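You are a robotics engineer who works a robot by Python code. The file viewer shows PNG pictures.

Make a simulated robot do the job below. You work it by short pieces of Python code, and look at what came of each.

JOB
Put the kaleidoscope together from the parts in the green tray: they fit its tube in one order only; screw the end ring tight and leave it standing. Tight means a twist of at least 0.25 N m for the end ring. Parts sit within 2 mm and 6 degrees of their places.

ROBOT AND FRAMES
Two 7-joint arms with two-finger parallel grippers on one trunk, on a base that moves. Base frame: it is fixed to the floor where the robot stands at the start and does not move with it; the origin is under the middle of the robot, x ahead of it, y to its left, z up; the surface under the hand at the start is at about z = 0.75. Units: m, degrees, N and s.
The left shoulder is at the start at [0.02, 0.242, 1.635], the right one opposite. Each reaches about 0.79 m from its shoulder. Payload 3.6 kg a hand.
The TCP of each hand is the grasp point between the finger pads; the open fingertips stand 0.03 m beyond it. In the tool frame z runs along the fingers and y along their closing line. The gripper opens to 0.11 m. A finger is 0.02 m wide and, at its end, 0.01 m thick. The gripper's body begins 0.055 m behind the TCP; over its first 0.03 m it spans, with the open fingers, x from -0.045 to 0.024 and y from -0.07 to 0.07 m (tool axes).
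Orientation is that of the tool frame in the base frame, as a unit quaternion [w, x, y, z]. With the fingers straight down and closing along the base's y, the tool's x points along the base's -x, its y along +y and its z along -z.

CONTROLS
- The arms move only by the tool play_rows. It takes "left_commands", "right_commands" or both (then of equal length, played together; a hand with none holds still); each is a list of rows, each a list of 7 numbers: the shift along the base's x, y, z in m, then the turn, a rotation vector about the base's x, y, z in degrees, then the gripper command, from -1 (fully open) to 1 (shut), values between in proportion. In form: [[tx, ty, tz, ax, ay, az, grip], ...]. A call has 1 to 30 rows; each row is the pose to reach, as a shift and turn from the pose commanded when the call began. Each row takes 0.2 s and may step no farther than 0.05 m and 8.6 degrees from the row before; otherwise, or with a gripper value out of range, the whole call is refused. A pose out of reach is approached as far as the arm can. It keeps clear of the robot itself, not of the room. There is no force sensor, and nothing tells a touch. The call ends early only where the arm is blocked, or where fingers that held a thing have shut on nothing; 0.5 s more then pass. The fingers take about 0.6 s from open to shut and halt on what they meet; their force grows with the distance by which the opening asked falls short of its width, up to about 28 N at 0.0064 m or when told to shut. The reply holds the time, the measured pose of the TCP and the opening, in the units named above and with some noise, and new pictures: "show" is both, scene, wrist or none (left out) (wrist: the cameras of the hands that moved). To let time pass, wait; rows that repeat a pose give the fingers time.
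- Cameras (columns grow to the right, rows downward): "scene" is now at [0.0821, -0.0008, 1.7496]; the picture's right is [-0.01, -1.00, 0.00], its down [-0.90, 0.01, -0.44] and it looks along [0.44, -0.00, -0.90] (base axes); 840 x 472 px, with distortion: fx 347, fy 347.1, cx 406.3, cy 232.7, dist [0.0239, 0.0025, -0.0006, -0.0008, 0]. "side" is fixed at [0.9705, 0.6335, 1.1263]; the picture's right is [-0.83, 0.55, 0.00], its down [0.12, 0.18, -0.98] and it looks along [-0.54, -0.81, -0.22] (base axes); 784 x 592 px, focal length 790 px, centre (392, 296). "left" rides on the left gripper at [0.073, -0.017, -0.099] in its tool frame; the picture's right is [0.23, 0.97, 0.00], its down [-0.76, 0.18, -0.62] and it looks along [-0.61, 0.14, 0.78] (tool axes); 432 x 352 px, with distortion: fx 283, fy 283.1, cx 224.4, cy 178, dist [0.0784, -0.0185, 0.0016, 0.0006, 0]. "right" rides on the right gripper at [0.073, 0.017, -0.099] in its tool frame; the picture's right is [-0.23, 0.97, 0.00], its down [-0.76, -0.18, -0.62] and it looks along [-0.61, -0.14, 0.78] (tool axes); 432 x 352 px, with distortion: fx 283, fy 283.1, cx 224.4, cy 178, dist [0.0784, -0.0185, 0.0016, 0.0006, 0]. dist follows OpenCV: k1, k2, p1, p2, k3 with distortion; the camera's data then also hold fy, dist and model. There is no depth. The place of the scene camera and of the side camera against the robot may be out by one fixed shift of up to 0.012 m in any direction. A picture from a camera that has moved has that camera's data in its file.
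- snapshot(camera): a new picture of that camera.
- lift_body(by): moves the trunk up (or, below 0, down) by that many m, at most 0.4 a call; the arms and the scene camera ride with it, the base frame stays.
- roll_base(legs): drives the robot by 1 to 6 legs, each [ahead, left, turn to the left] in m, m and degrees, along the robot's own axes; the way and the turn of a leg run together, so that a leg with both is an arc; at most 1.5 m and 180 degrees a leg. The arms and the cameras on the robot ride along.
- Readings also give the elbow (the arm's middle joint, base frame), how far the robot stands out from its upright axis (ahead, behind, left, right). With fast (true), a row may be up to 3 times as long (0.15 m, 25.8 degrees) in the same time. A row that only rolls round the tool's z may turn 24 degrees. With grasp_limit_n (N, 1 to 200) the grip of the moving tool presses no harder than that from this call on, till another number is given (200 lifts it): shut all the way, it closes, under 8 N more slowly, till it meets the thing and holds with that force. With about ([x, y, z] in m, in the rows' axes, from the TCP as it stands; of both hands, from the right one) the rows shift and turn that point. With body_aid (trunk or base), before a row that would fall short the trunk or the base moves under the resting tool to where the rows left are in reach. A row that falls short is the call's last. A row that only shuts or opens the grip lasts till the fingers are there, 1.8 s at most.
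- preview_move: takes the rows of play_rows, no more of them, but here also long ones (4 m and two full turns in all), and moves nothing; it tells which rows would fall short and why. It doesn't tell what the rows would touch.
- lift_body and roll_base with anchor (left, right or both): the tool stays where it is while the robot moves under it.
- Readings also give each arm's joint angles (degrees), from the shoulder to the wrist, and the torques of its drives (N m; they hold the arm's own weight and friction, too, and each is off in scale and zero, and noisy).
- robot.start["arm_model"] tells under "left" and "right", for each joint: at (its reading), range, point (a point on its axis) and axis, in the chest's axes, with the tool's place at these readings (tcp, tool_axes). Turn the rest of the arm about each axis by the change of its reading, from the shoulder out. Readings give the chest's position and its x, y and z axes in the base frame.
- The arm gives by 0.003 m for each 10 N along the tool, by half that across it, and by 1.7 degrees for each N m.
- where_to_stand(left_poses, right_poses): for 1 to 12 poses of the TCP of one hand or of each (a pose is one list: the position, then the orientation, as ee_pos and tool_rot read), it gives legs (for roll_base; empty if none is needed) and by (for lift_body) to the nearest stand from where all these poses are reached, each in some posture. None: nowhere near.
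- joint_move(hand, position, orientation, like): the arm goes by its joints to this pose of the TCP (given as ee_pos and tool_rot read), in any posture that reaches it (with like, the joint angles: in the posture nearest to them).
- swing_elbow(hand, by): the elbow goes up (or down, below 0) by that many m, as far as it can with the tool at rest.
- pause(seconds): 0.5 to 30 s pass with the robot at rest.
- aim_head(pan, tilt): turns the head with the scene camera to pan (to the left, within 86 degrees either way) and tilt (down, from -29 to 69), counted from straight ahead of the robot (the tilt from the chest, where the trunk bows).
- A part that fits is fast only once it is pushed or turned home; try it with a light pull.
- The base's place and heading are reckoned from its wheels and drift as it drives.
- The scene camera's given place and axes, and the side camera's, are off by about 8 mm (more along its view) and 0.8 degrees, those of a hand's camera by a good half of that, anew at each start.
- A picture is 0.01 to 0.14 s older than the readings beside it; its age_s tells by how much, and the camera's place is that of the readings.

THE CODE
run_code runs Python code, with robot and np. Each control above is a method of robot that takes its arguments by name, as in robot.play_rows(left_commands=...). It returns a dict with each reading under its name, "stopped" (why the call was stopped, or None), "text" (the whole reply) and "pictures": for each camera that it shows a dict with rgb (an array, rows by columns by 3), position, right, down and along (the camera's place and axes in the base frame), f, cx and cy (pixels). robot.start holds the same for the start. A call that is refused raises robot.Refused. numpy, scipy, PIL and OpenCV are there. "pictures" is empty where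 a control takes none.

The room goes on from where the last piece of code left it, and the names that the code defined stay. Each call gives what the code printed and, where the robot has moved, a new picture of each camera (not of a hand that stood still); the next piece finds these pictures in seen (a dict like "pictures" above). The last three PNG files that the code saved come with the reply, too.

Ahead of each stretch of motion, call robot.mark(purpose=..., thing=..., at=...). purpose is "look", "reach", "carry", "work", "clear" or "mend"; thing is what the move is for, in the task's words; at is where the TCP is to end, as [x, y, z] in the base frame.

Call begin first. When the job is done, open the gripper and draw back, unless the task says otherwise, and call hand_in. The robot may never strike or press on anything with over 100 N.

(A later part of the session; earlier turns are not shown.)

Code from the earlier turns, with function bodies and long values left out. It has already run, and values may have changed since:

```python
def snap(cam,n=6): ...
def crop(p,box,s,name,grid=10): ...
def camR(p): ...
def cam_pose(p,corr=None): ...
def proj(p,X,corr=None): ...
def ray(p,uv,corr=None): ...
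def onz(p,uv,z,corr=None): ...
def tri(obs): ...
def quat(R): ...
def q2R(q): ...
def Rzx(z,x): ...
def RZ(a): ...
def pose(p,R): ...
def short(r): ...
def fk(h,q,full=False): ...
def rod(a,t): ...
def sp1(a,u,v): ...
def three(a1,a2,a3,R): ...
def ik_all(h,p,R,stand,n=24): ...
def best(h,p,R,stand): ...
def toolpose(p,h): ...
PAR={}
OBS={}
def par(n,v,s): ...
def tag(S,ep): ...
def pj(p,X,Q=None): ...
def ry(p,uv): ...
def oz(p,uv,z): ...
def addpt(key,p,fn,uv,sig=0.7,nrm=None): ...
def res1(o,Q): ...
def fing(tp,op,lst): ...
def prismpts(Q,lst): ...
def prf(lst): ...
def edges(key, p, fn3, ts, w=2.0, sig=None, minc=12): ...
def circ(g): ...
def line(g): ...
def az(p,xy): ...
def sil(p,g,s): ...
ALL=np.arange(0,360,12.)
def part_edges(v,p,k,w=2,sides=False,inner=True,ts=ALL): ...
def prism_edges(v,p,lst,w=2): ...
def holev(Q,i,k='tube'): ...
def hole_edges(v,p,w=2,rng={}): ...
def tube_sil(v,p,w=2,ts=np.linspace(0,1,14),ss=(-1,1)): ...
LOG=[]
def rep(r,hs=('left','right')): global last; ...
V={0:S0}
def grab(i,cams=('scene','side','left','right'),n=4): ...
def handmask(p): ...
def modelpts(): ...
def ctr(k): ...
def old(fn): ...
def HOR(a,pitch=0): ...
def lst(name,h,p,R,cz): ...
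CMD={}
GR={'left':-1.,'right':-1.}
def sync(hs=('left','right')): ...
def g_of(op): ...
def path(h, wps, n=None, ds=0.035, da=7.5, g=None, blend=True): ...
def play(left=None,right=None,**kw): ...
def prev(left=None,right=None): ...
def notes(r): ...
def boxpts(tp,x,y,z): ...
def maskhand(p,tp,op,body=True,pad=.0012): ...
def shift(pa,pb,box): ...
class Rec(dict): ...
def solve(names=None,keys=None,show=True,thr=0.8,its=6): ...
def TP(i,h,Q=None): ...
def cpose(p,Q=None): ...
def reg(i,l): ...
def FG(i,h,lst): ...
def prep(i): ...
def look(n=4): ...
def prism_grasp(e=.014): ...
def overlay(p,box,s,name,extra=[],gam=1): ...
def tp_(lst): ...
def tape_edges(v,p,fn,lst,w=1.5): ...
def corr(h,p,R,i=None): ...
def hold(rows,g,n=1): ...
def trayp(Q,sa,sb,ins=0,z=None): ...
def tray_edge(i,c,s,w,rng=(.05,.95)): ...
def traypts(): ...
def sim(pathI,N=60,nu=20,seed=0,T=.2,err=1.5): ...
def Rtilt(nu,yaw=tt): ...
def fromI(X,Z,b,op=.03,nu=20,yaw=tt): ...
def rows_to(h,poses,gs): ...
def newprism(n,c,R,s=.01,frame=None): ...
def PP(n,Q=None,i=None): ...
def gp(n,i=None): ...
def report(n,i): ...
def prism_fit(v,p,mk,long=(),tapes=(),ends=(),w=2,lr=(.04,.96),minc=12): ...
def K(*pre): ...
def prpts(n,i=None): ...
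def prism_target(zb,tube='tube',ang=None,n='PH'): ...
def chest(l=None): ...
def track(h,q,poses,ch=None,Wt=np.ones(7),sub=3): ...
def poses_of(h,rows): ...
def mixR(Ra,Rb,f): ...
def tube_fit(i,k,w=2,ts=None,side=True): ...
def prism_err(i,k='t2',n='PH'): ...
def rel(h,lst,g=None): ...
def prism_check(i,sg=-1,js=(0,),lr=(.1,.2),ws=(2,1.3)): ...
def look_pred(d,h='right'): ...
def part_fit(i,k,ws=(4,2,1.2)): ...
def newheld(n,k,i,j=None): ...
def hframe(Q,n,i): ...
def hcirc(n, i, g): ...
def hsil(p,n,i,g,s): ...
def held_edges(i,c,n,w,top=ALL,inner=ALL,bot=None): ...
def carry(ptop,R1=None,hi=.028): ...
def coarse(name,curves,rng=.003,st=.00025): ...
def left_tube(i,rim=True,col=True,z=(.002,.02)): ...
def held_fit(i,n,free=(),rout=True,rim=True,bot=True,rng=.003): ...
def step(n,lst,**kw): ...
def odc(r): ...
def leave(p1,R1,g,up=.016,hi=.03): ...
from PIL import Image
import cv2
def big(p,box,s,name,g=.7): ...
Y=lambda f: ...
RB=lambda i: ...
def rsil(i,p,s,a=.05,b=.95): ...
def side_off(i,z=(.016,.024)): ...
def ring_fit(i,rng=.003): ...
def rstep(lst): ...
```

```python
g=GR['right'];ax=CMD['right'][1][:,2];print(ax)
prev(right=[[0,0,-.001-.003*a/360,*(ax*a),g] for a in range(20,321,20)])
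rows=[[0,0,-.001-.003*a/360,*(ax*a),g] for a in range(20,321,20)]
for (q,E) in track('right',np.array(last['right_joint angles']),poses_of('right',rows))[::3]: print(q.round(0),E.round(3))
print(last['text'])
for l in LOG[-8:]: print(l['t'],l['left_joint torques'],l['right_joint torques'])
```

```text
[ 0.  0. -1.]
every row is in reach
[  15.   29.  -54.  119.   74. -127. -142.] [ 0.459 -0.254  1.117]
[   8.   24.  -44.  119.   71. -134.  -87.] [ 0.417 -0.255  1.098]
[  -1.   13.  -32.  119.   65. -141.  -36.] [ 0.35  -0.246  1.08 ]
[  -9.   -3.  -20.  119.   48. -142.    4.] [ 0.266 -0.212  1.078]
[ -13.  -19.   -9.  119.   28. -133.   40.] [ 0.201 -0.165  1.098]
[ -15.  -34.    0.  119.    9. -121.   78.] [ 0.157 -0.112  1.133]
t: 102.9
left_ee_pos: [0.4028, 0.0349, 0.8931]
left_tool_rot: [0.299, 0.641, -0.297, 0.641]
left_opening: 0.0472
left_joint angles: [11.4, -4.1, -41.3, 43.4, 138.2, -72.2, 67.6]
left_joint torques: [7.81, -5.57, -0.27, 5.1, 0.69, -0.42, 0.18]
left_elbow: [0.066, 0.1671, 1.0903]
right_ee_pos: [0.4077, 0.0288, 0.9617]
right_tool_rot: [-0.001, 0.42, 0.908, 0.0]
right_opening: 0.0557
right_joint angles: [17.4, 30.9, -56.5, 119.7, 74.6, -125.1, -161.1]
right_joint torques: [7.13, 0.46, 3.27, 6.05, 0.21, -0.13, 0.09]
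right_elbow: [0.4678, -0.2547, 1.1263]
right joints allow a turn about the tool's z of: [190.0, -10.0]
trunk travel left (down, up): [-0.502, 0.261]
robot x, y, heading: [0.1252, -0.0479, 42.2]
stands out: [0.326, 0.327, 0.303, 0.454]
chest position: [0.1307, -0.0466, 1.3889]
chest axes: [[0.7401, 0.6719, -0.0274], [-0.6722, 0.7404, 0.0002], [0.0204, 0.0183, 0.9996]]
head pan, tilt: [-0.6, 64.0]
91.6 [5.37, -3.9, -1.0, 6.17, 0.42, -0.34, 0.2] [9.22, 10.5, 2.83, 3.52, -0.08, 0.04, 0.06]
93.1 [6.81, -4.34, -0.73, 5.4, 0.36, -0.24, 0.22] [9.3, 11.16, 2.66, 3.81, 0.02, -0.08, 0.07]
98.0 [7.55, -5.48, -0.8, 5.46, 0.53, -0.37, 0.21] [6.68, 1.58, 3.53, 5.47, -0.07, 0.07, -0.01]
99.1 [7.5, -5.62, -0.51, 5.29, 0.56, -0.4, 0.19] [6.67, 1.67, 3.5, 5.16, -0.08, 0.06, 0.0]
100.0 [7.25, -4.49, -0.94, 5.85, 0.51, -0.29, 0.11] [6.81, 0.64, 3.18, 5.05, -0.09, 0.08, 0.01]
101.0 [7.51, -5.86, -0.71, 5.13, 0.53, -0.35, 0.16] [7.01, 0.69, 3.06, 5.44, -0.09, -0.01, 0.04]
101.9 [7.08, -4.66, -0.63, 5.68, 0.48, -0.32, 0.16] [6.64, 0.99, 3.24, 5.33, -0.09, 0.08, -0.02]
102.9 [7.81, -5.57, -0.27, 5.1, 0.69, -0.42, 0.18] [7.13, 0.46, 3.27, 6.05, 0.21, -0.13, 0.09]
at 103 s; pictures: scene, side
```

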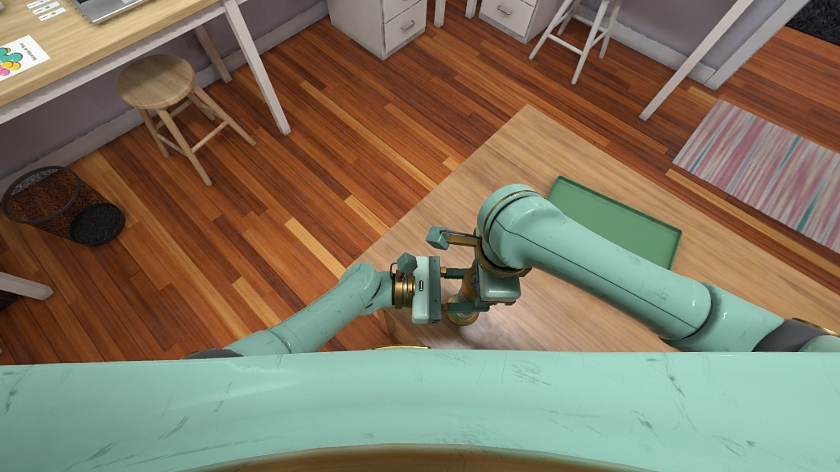

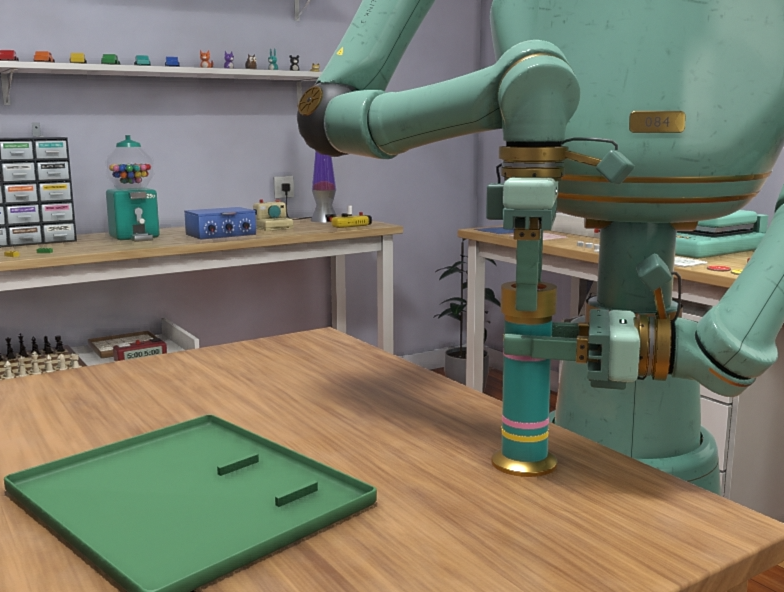

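```python
robot.mark(purpose='work',thing='end ring: screw it tight',at=[0.409,0.029,0.957])
ANG=0;HIST=[]
def twist(a,dz,st=15,lat=(0,0)):
    global ANG
    g=GR['right'];ax=CMD['right'][1][:,2];n=int(np.ceil(abs(a)/st));fs=np.arange(1,n+1)/n
    rows=[[float(v) for v in (lat[0]*1e-3*f,lat[1]*1e-3*f,dz*1e-3*f,*(ax*a*f),g)] for f in fs]
    try: r=play(right=rows)
    except robot.Refused as ex:
        print('refused',ex);return None
    ANG+=a;print('turned',ANG,'left tq',r['left_joint torques'],'left rot',r['left_tool_rot'],r['left_ee_pos'],r['left_opening']);return r
r=twist(90,-1.2)
```

```text
t 104.4 stopped None chest [0.1305, -0.0466, 1.3887] base [0.1252, -0.0479, 42.2]
right [0.4079, 0.0289, 0.9612] [-0.001, 0.939, 0.345, -0.002] op 0.0557 
   q [5.9, 22.0, -42.2, 119.6, 71.2, -135.8, -77.8] tq [5.94, 0.44, 2.17, 5.42, -0.07, 0.06, 0.0] el [0.4077, -0.2569, 1.0938]
NOTE ["right joints allow a turn about the tool's z of: [100.0, -100.0]"]
   err mm [-1.2 -0.4  1.1] deg [0.03 0.25 0.35]
turned 90 left tq [7.05, -5.19, -0.93, 6.09, 0.59, -0.46, 0.25] left rot [0.299, 0.641, -0.297, 0.642] [0.4029, 0.0349, 0.8931] 0.0472
at 104 s; pictures: scene, right, left, side
```

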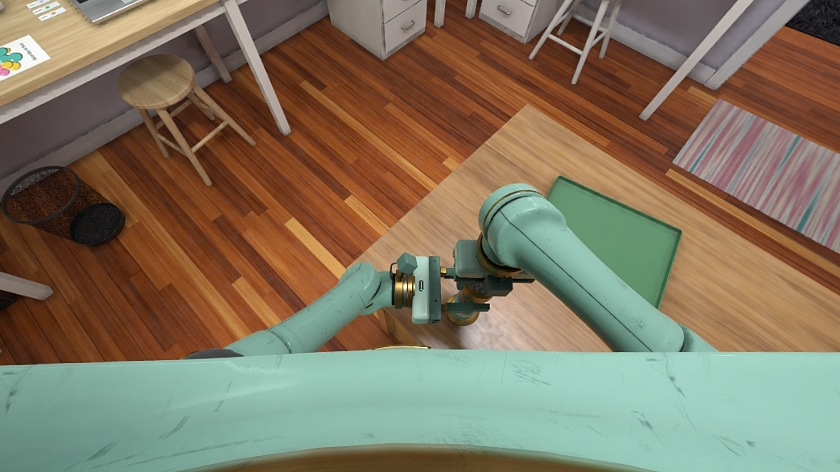

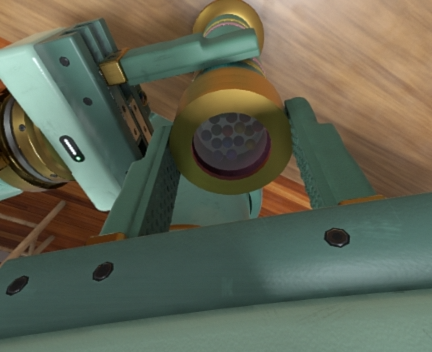

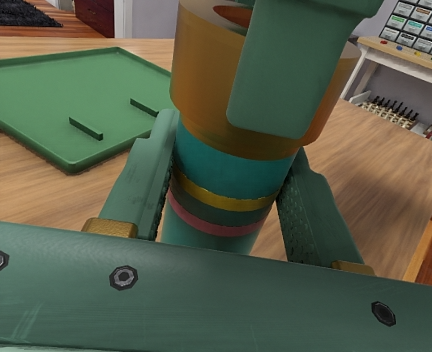

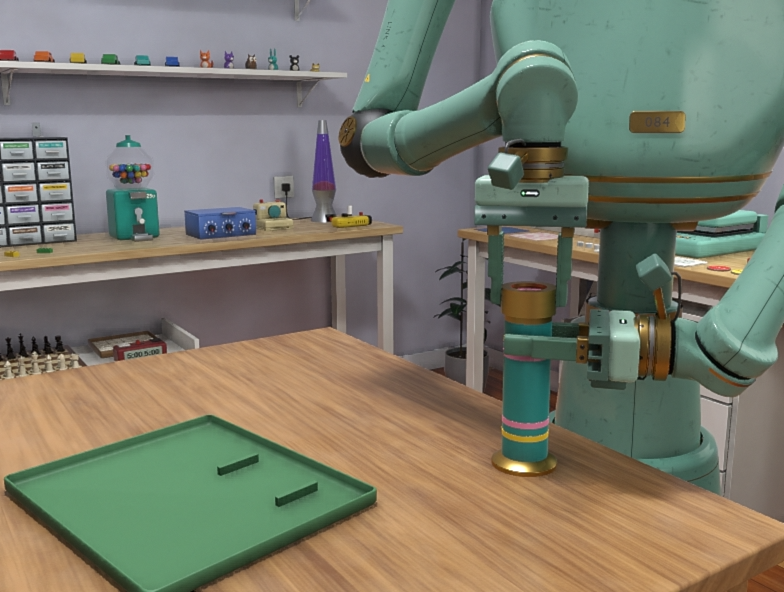

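```python
def ring_z(i,z0,show=True,held=True):
    L=V[i]['left'];azl=az(L,PAR['t2']);n='rz%d'%i
    if n not in PAR: par(n,[.0002,-.0003,z0*1e-3],[.0005,.0005,.003])
    C=lambda r,h:circ(lambda Q:(*(Q['t2'][:3]+Q[n]+[0,0,h*Q['d_HR'][2]]),Q['d_HR'][r]))
    y=TP(i,'right')[1][:,1];fa=np.degrees(np.arctan2(y[1],y[0]))
    free=lambda ts,m=34:ts[np.abs((ts-fa+90)%180-90)>m] if held else ts
    cv={'b':(L,C(0,0),free(azl+np.arange(-74,75,4),22)),'t':(L,C(0,1),free(azl+np.arange(-180,180,6))),'i':(L,C(1,1),azl+np.arange(-180,180,8))}
    for s in (-1,1): cv['s%d'%s]=(L,sil(L,lambda Q:(*(Q['t2'][:2]+Q[n][:2]),Q['t2'][2]+Q[n][2]+.007,Q['t2'][2]+Q[n][2],Q['d_HR'][0]),s),np.linspace(0,1,8))
    coarse(n,cv.values(),.0015)
    for w in (1.8,1.2):
        for k,(p,fn,ts) in cv.items(): edges('%dz%s'%(i,k),p,fn,ts,w,minc=6)
        solve([n],K('%dz'%i),show=False,its=4)
    print(i,'ring bottom',(PAR[n]*1e3).round(2),{k:(len(OBS[k][2]),float(np.sqrt((res1(OBS[k],PAR)**2).mean()).round(2))) for k in K('%dz'%i)})
    if show: overlay(L,(150,0,370,190),5,'a.png',[],.7)
    return PAR[n]*1e3
def look_l(j=48):
    i=look();V[i]['T']['left']=TP(j,'left');prep(i);return i
def beads(i,name=None,z=.005):
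    # top view (base axes, x up, y left) of the bead plane from the right camera
    g=np.linspace(.026,-.026,312);X,Y_=np.meshgrid(g,g,indexing='ij');c=TP(i,'right')[0]
    zt=hframe(PAR,'HR',i)[0][2]-PAR['d_HR'][2]-PAR['rz%d'%i][2]
    P=np.c_[X.ravel()+c[0],Y_.ravel()+c[1],np.full(X.size,zt+z)];uv=pj(V[i]['right'],P).astype(np.float32).reshape(312,312,2)
    im=cv2.remap(V[i]['right']['rgb'].astype(np.float32),uv[...,0],uv[...,1],cv2.INTER_CUBIC)
    return np.clip(255*(np.clip(im,0,255)/150)**.9,0,255).astype(np.uint8)
ring_z(48,-6.3,False)
i=look_l();ring_z(i,-6.8)
Image.fromarray(np.hstack([beads(48),beads(i)])).resize((1248,624)).save('b.png')
print(shift(V[48]['side'],V[i]['side'],(485,410,560,480)),shift(V[48]['left'],V[i]['left'],(175,170,275,240)))
```

```text
48 ring bottom [ 0.34 -0.42 -6.24] {'48zb': (13, 0.18), '48zt': (27, 0.82), '48zi': (44, 0.57), '48zs-1': (7, 0.3), '48zs1': (8, 0.06)}
view 49
49 ring bottom [ 0.33 -0.4  -6.64] {'49zb': (15, 0.16), '49zt': (19, 0.59), '49zi': (17, 0.46), '49zs-1': (8, 0.22), '49zs1': (8, 0.06)}
(array([0.18, 0.2 ]), 0.958) (array([-0.17,  0.01]), 0.941)
at 104 s; pictures: a.png, b.png
```

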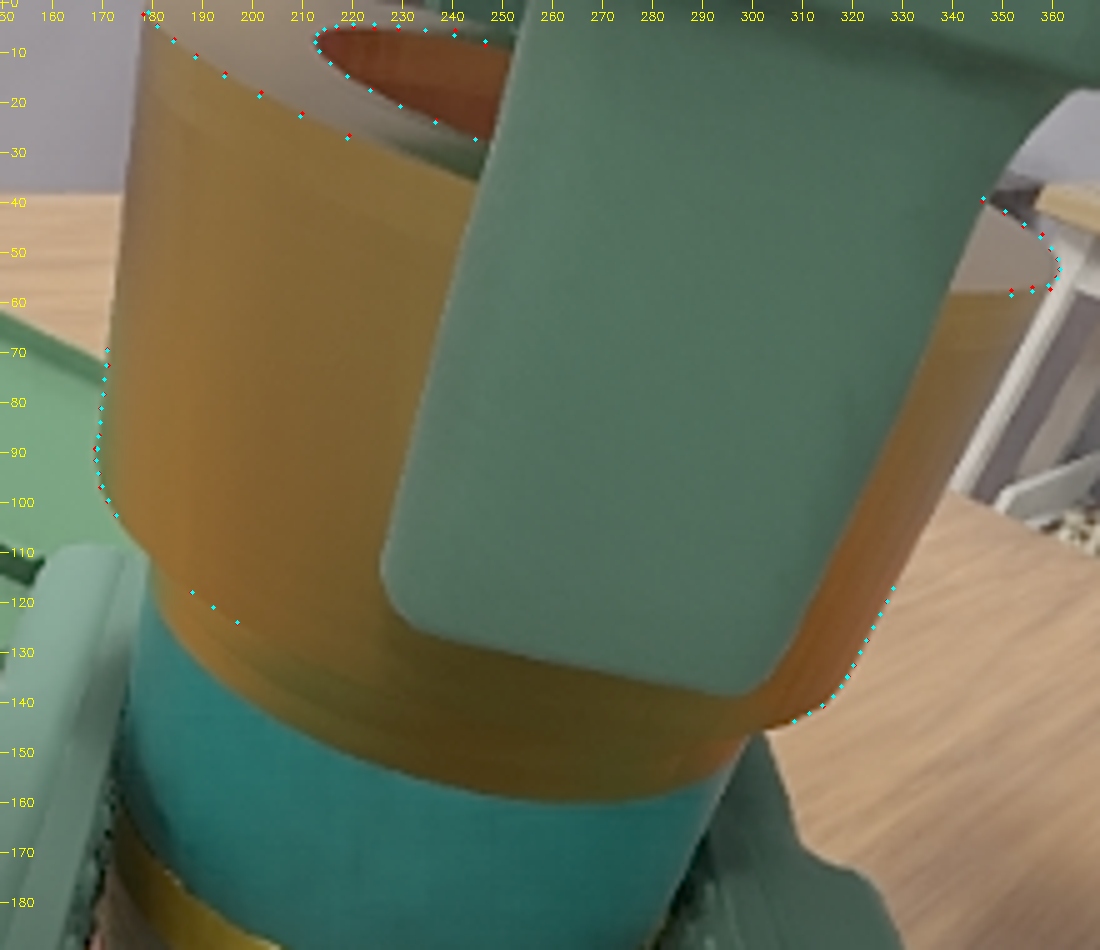

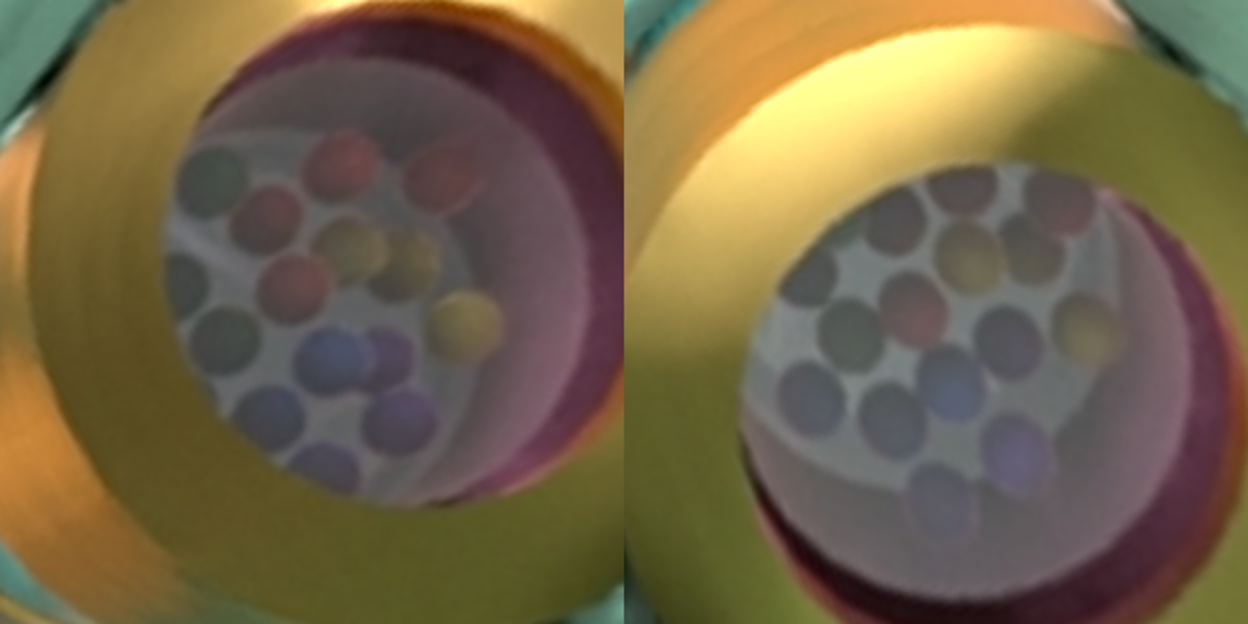

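```python
par('lid',[.003],[.002]);L=V[48]['left'];azl=az(L,PAR['t2'])
par('lid0',[0.],[.002])
for nm in ('lid','lid0'):
    f=circ(lambda Q,nm=nm:(*(Q['t2'][:3]+Q['rz48']+[0,0,Q['d_HR'][2]-Q[nm][0]]),Q['d_HR'][1]))
    for w in (3,1.3):
        edges('48y'+nm,L,f,azl+180+np.arange(-30,31,5),w,minc=5);solve([nm],['48y'+nm])
g=GR['right'];ax=CMD['right'][1][:,2]
for A in (240,280,300,320): print(A,end=' ');prev(right=[[0,0,-.0015*a/360,*(ax*a),g] for a in range(20,A+1,20)])
```

```text
lid [0.0033] +- [0.]
{}
lid [0.0033] +- [0.]
{}
lid0 [-0.0008] +- [0.1]
{'48ylid0': 1.55}
lid0 [-0.0009] +- [0.]
{}
240 every row is in reach
280 every row is in reach
300 right hand would fall short: row 15 (row 15: the arm would meet the robot's body; short by 0.0 m and 22.0 degrees; another posture of the arm reaches the last pose; with body_aid the robot looks for a place from which the rows are in reach)
320 right hand would fall short: row 15, 16 (row 15: the arm would meet the robot's body; short by 0.0 m and 22.0 degrees; another posture of the arm reaches the last pose; with body_aid the robot looks for a place from which the rows are in reach)
at 104 s; pictures: scene, side
```

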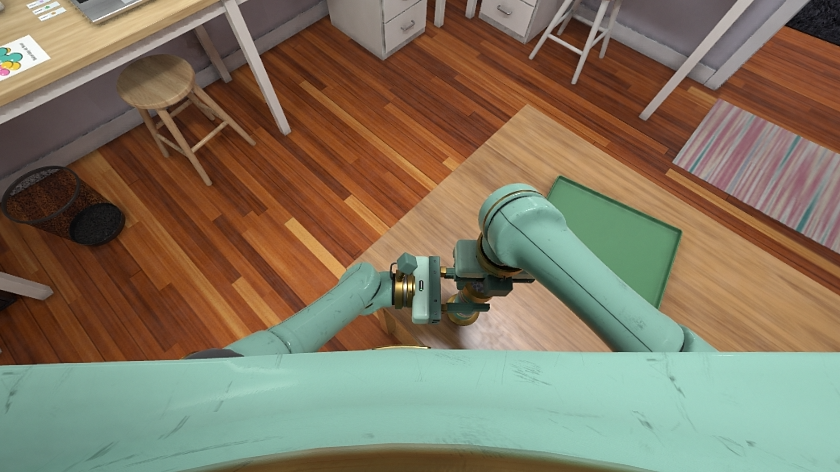

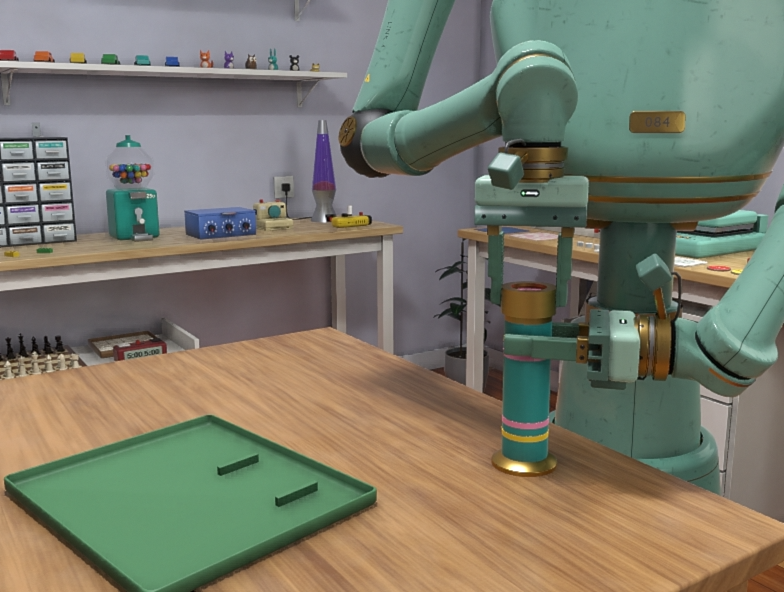

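```python
for k in K('48y'): OBS.pop(k)
def twist(a,dz,st=18,lat=(0,0),**kw):
    global ANG
    g=GR['right'];ax=CMD['right'][1][:,2];n=int(np.ceil(abs(a)/st));w=np.ones(n+(1 if n>3 else 0))
    if n>3: w[0]=w[-1]=.5
    fs=np.cumsum(w)/w.sum()
    r=play(right=[[float(v) for v in (lat[0]*1e-3*f,lat[1]*1e-3*f,dz*1e-3*f,*(ax*a*f),g)] for f in fs],**kw)
    ANG+=a;print('turned',ANG,'left tq',r['left_joint torques'],'left rot',r['left_tool_rot'],r['left_ee_pos'],r['left_opening']);return r
r=twist(250,-1.1,grasp_limit_n=12)
i=look_l();ring_z(i,-7.8)
Image.fromarray(np.hstack([beads(48),beads(i)])).resize((1248,624)).save('b.png')
print(shift(V[48]['side'],V[i]['side'],(485,410,560,480)),shift(V[48]['left'],V[i]['left'],(175,170,275,240)))
```

```text
t 107.8 stopped None chest [0.1304, -0.0467, 1.3891] base [0.1252, -0.0479, 42.2]
right [0.4084, 0.0281, 0.9595] [-0.003, 0.256, 0.967, 0.001] op 0.0558 
   q [-8.9, -2.1, -20.5, 119.4, 50.4, -142.8, 145.9] tq [3.32, -2.85, -0.56, 5.85, -0.15, 0.05, 0.09] el [0.2704, -0.2161, 1.0771]
NOTE ["right joints allow a turn about the tool's z of: [0.0, -360.0]"]
   err mm [-0.7 -1.2  0.5] deg [0.2  0.3  0.34]
turned 340 left tq [7.28, -5.72, -0.96, 5.93, 0.45, -0.17, 0.15] left rot [0.301, 0.641, -0.297, 0.641] [0.4027, 0.0348, 0.8931] 0.0472
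view 50
50 ring bottom [ 0.32 -0.38 -7.72] {'50zb': (9, 0.15), '50zt': (27, 0.77), '50zi': (42, 0.48), '50zs-1': (3, 0.17), '50zs1': (8, 0.07)}
(array([-0.02,  0.11]), 0.894) (array([-0.17,  0.1 ]), 0.928)
at 108 s; pictures: scene, right, left, side, a.png, b.png
```

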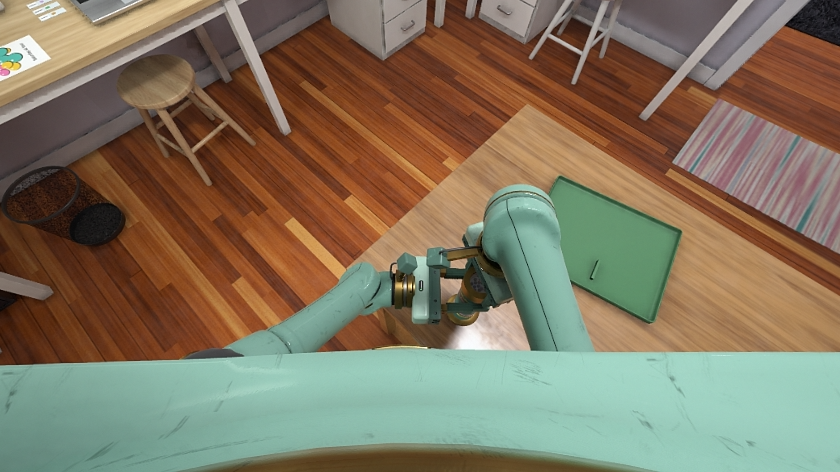

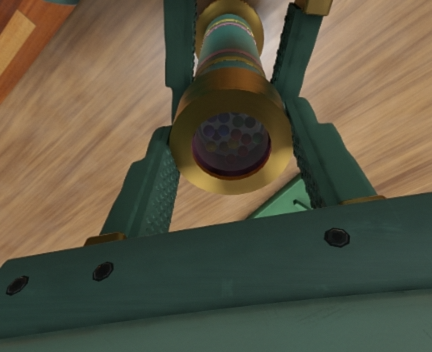

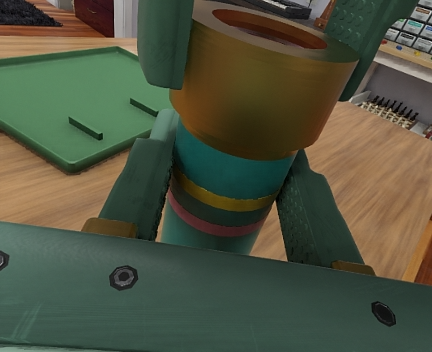

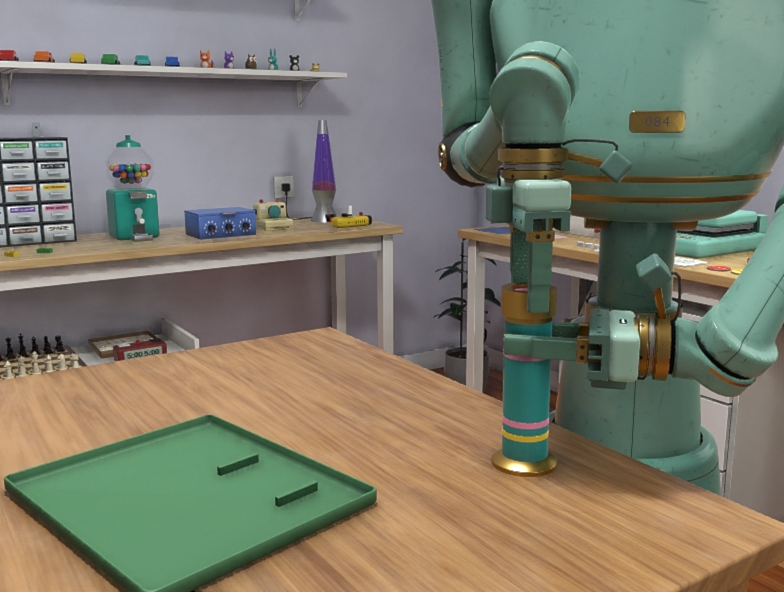

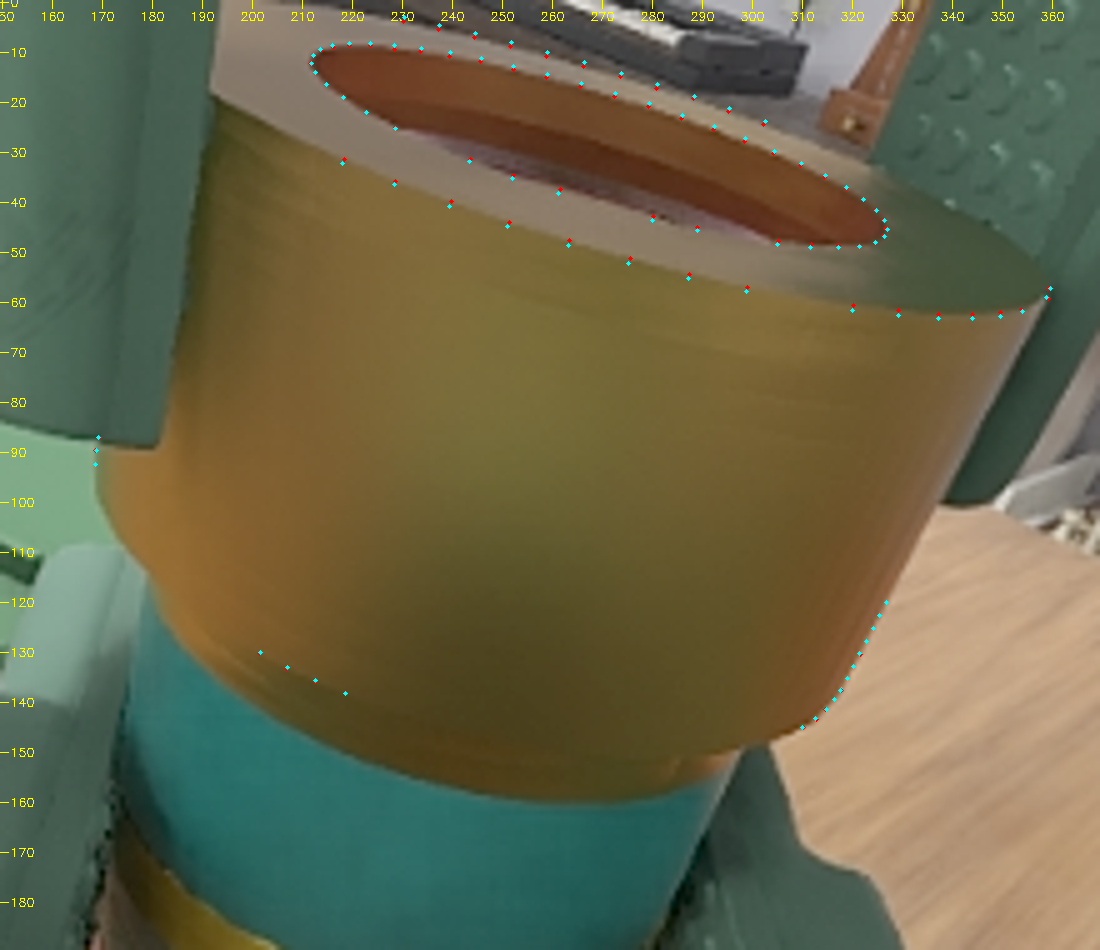

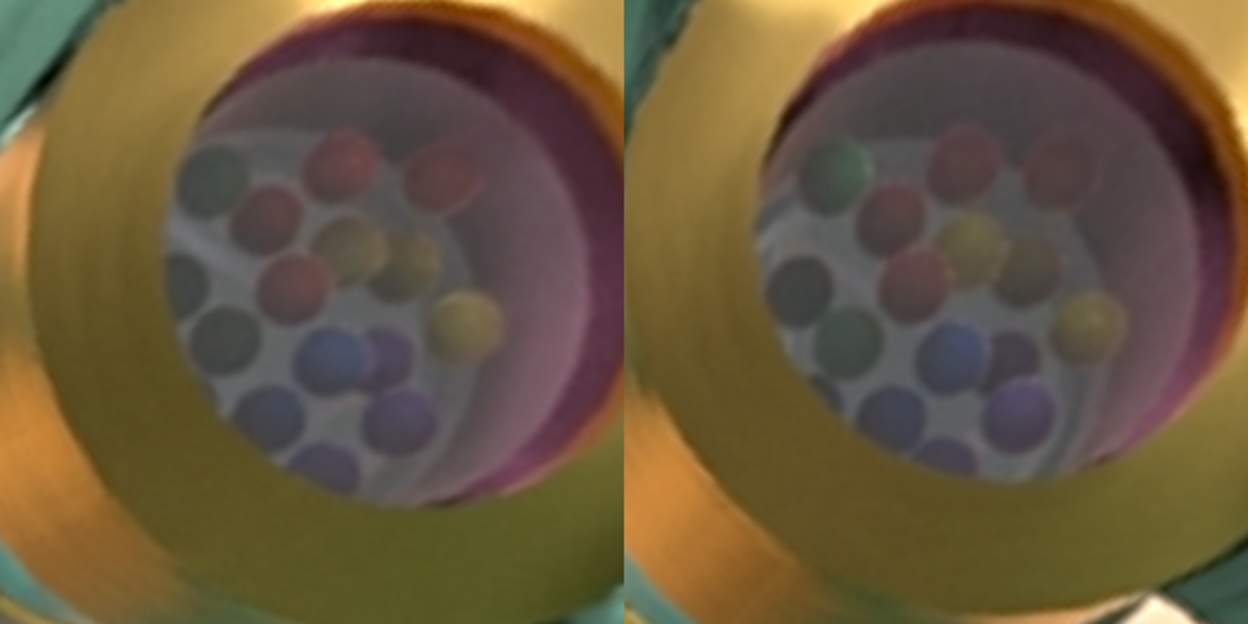

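```python
g=g_of(.066);ax=CMD['right'][1][:,2]
for A in (340,360,380,400,420): print(A,end=' ');prev(right=[[0,0,0,*(-ax*a),g] for a in range(20,A+1,20)])
prev(right=[[0,0,0,*(-ax*a),g] for a in list(range(24,361,24))+list(range(336,-1,-24))])
```

```text
340 every row is in reach
360 every row is in reach
380 every row is in reach
400 right hand would fall short: row 20 (row 20: joint 3, 7 at its end (1 is at the shoulder); short by 0.003 m and 20.0 degrees; another posture of the arm reaches the last pose; with body_aid the robot looks for a place from which the rows are in reach)
420 Traceback (most recent call last):
  File "code97", line 2, in <module>
    for A in (340,360,380,400,420): print(A,end=' ');prev(right=[[0,0,0,*(-ax*a),g] for a in range(20,A+1,20)])
                                                     ~~~~^^^^^^^^^^^^^^^^^^^^^^^^^^^^^^^^^^^^^^^^^^^^^^^^^^^^^^
  File "code18", line 46, in prev
    def prev(left=None,right=None): print(robot.preview_move(**{h+'_commands':r for h,r in (('left',left),('right',right)) if r})['text'])
                                          ~~~~~~~~~~~~~~~~~~^^^^^^^^^^^^^^^^^^^^^^^^^^^^^^^^^^^^^^^^^^^^^^^^^^^^^^^^^^^^^^^^^^^^^
Refused: 420.00000000000017 is not a number from -400 to 400
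at 108 s; pictures: scene, side
```

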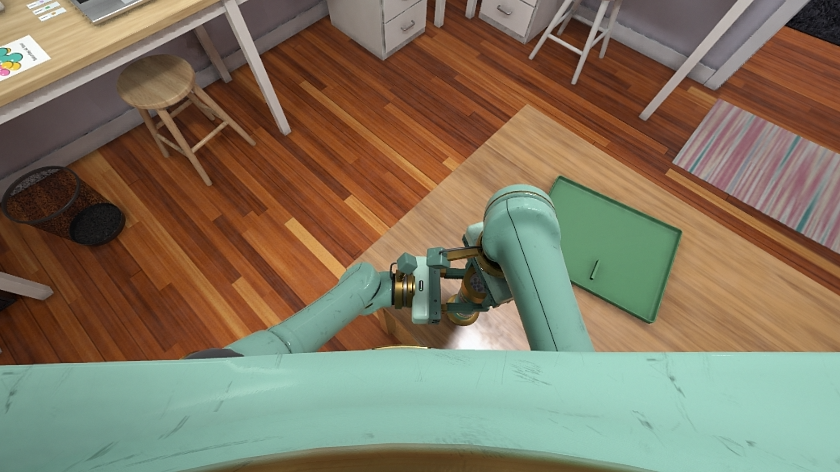

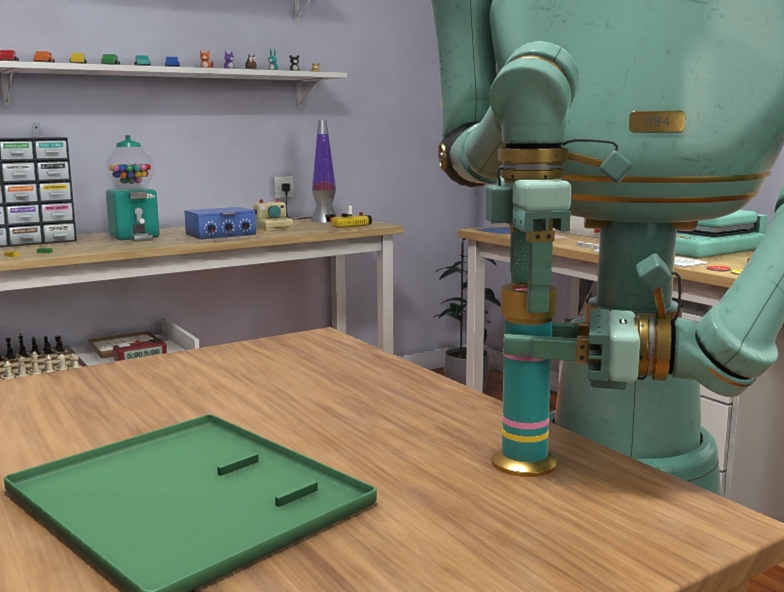

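```python
def windback(A,op=.070):
    g=g_of(op);ax=CMD['right'][1][:,2];n=int(np.ceil(A/23));w=np.ones(n+1);w[0]=w[-1]=.5;fs=np.cumsum(w)/w.sum()
    rows=[[0,0,0,0,0,0,g]]+[[float(v) for v in (0,0,0,*(-ax*A*f),g)] for f in fs];rows[-1][6]=g_of(.064)
    return play(right=rows)
def in_hand(i):
    n='HR%d'%i;par(n,list(PAR['HR']),[.002,.002,.002,.004,.004]);par('d_'+n,list(PAR['d_HR']),[1e-5]*3)
    R_=V[i]['right'];d='d_'+n
    coarse(n,[(R_,hcirc(n,i,lambda Q:(Q[d][0],0)),ALL),(R_,hcirc(n,i,lambda Q:(Q[d][1],0)),ALL)],.003)
    for w in (2,1.3):
        held_edges(i,'right',n,w,bot=np.arange(-60,61,6));solve([n],K('%dright%s'%(i,n)),show=False)
    print('ring top in tool mm',(PAR[n][:3]*1e3).round(2),'base',(TP(i,'right')[1]@(PAR[n][:3]-PAR['HR'][:3])*1e3).round(2))
r=windback(340)
i=look_l();ring_z(i,-7.7);in_hand(i)
overlay(V[i]['right'],(140,30,320,210),5,'b.png',[],.7)
print(shift(V[48]['side'],V[i]['side'],(485,410,560,480)),r['left_joint torques'])
```

```text
t 112.1 stopped None chest [0.1305, -0.0467, 1.3887] base [0.1252, -0.0479, 42.2]
right [0.408, 0.0281, 0.9592] [-0.001, 0.421, 0.907, 0.002] op 0.0657 
   q [32.6, 36.6, -74.6, 119.5, 75.7, -111.8, -156.2] tq [7.73, 1.11, 4.22, 4.7, -0.01, 0.01, 0.06] el [0.5232, -0.2357, 1.1643]
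NOTE ["right joints allow a turn about the tool's z of: [350.0, -20.0]"]
   err mm [-1.1 -1.2  0.2] deg [0.26 0.01 0.2 ]
view 51
51 ring bottom [ 0.33 -0.41 -7.73] {'51zb': (9, 0.14), '51zt': (30, 0.76), '51zi': (41, 0.47), '51zs-1': (8, 0.28), '51zs1': (8, 0.07)}
ring top in tool mm [-0.18  0.15 10.88] base [0.1  0.01 0.36]
(array([0.14, 0.17]), 0.974) [7.63, -5.67, -0.6, 5.47, 0.56, -0.32, 0.22]
at 112 s; pictures: scene, right, left, side, a.png, b.png
```

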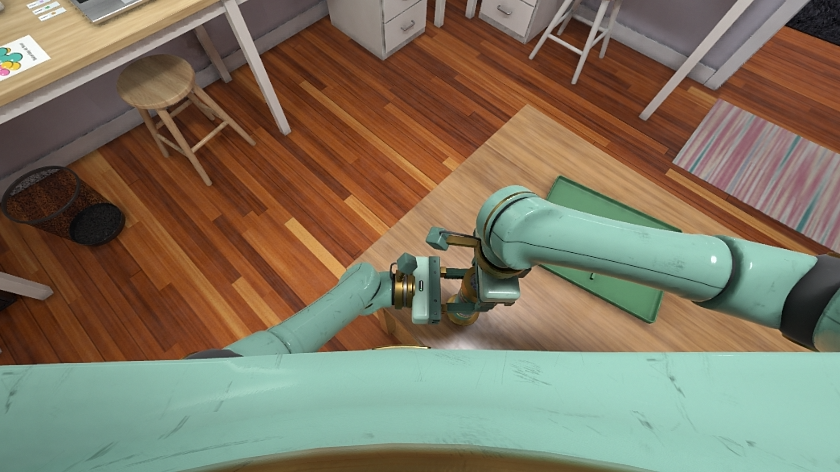

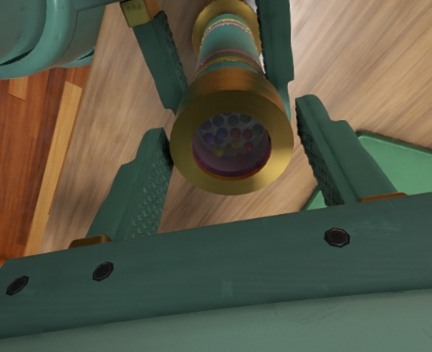

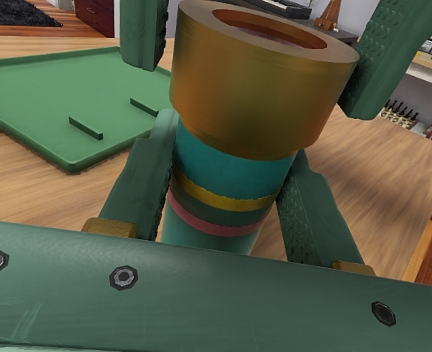

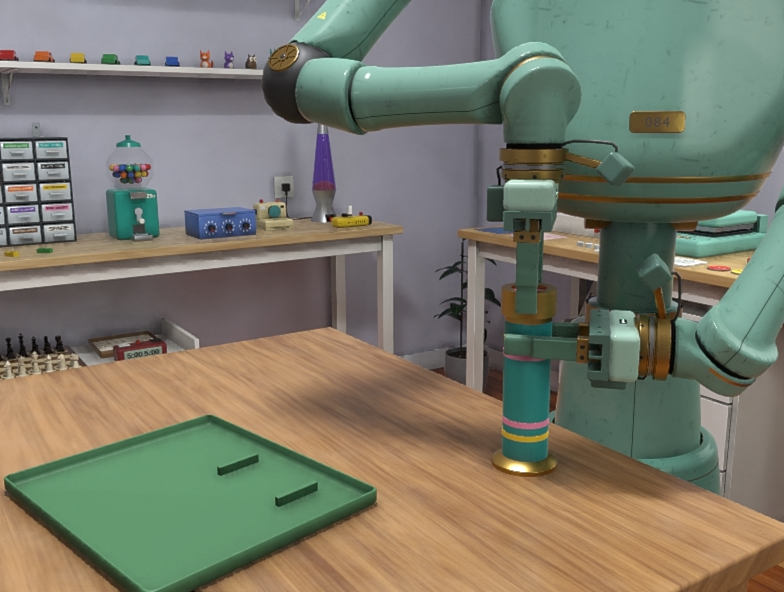

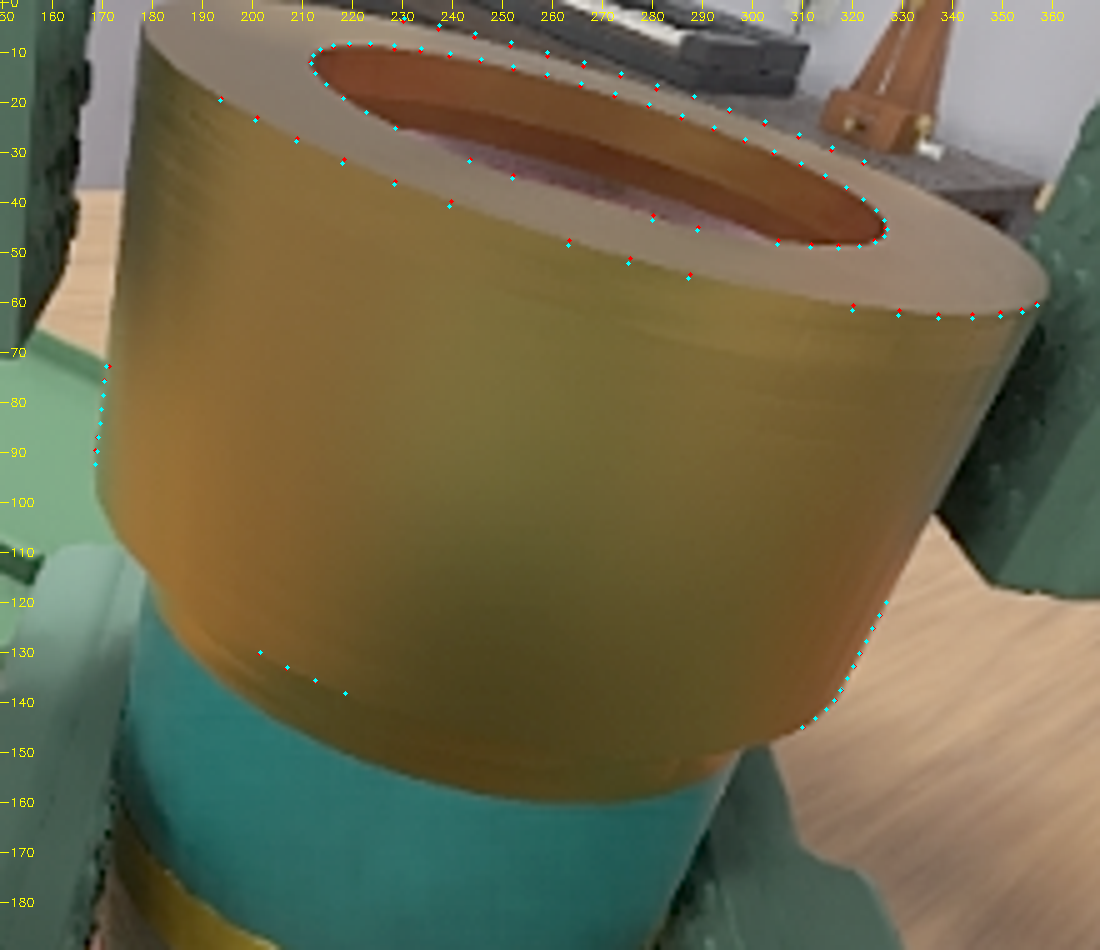

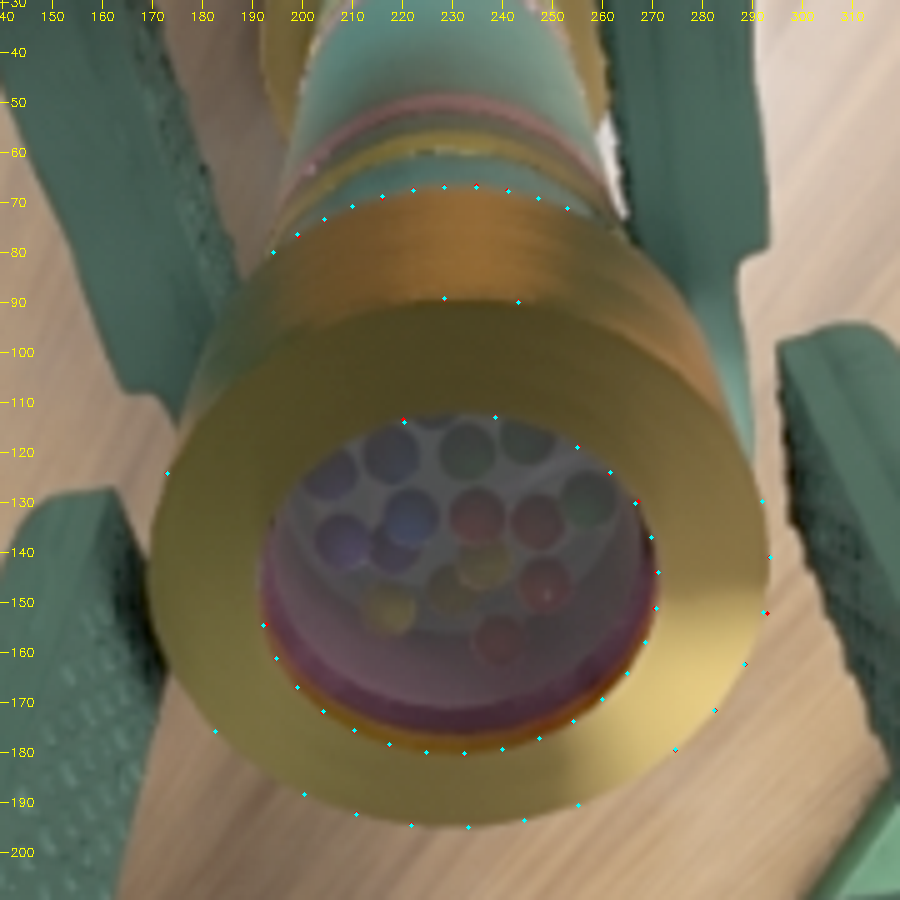

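```python
play(right=[[0,0,0,0,0,0,g_of(.048)]]*2,grasp_limit_n=10)
g=GR['right'];ax=CMD['right'][1][:,2]
for A in (360,380): print(A,end=' ');prev(right=[[0,0,-.0015*a/360,*(ax*a),g] for a in range(20,A+1,20)])
assert 0.053<last['right_opening']<0.0582
r=twist(190,-0.8)
i=look_l();ring_z(i,-8.5);in_hand(i)
Image.fromarray(np.hstack([beads(48),beads(i)])).resize((1248,624)).save('b.png')
print(shift(V[48]['side'],V[i]['side'],(485,410,560,480)))
```

```text
t 114.1 stopped None chest [0.1307, -0.0465, 1.3887] base [0.1252, -0.0479, 42.2]
right [0.4079, 0.0281, 0.9593] [-0.001, 0.421, 0.907, 0.002] op 0.0575 
   q [32.6, 36.6, -74.6, 119.6, 75.7, -111.8, -156.0] tq [8.71, -0.08, 3.97, 6.44, 0.52, 0.27, 0.03] el [0.5232, -0.2355, 1.1635]
NOTE ["right joints allow a turn about the tool's z of: [350.0, -20.0]"]
   err mm [-1.2 -1.2  0.3] deg [0.26 0.01 0.2 ]
360 every row is in reach
380 right hand would fall short: row 19 (row 19: the arm would meet the robot's body; short by 0.0 m and 13.0 degrees; another posture of the arm reaches the last pose; with body_aid the robot looks for a place from which the rows are in reach)
t 116.8 stopped None chest [0.1306, -0.0466, 1.3885] base [0.1252, -0.0479, 42.2]
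right [0.4076, 0.0285, 0.9587] [0.002, 0.867, -0.499, 0.001] op 0.0575 
   q [13.5, 28.2, -52.1, 119.3, 73.5, -128.8, 27.4] tq [7.02, -0.41, 2.78, 6.06, 0.29, 0.15, 0.06] el [0.4486, -0.2545, 1.1142]
NOTE ["right joints allow a turn about the tool's z of: [160.0, -210.0]"]
   err mm [-1.5 -0.8  0.5] deg [-0.26  0.02  0.16]
turned 530 left tq [8.3, -5.66, -0.54, 5.13, 0.75, -0.04, 0.36] left rot [0.299, 0.64, -0.298, 0.643] [0.4023, 0.0358, 0.8918] 0.0472
view 52
52 ring bottom [ 0.31 -0.35 -8.51] {'52zb': (10, 0.16), '52zt': (36, 0.76), '52zi': (43, 0.47), '52zs-1': (8, 0.16), '52zs1': (8, 0.07)}
ring top in tool mm [-0.05  0.12 10.98] base [-0.   -0.09  0.26]
(array([0.22, 0.11]), 0.992)
at 117 s; pictures: scene, right, left, side, a.png, b.png
```

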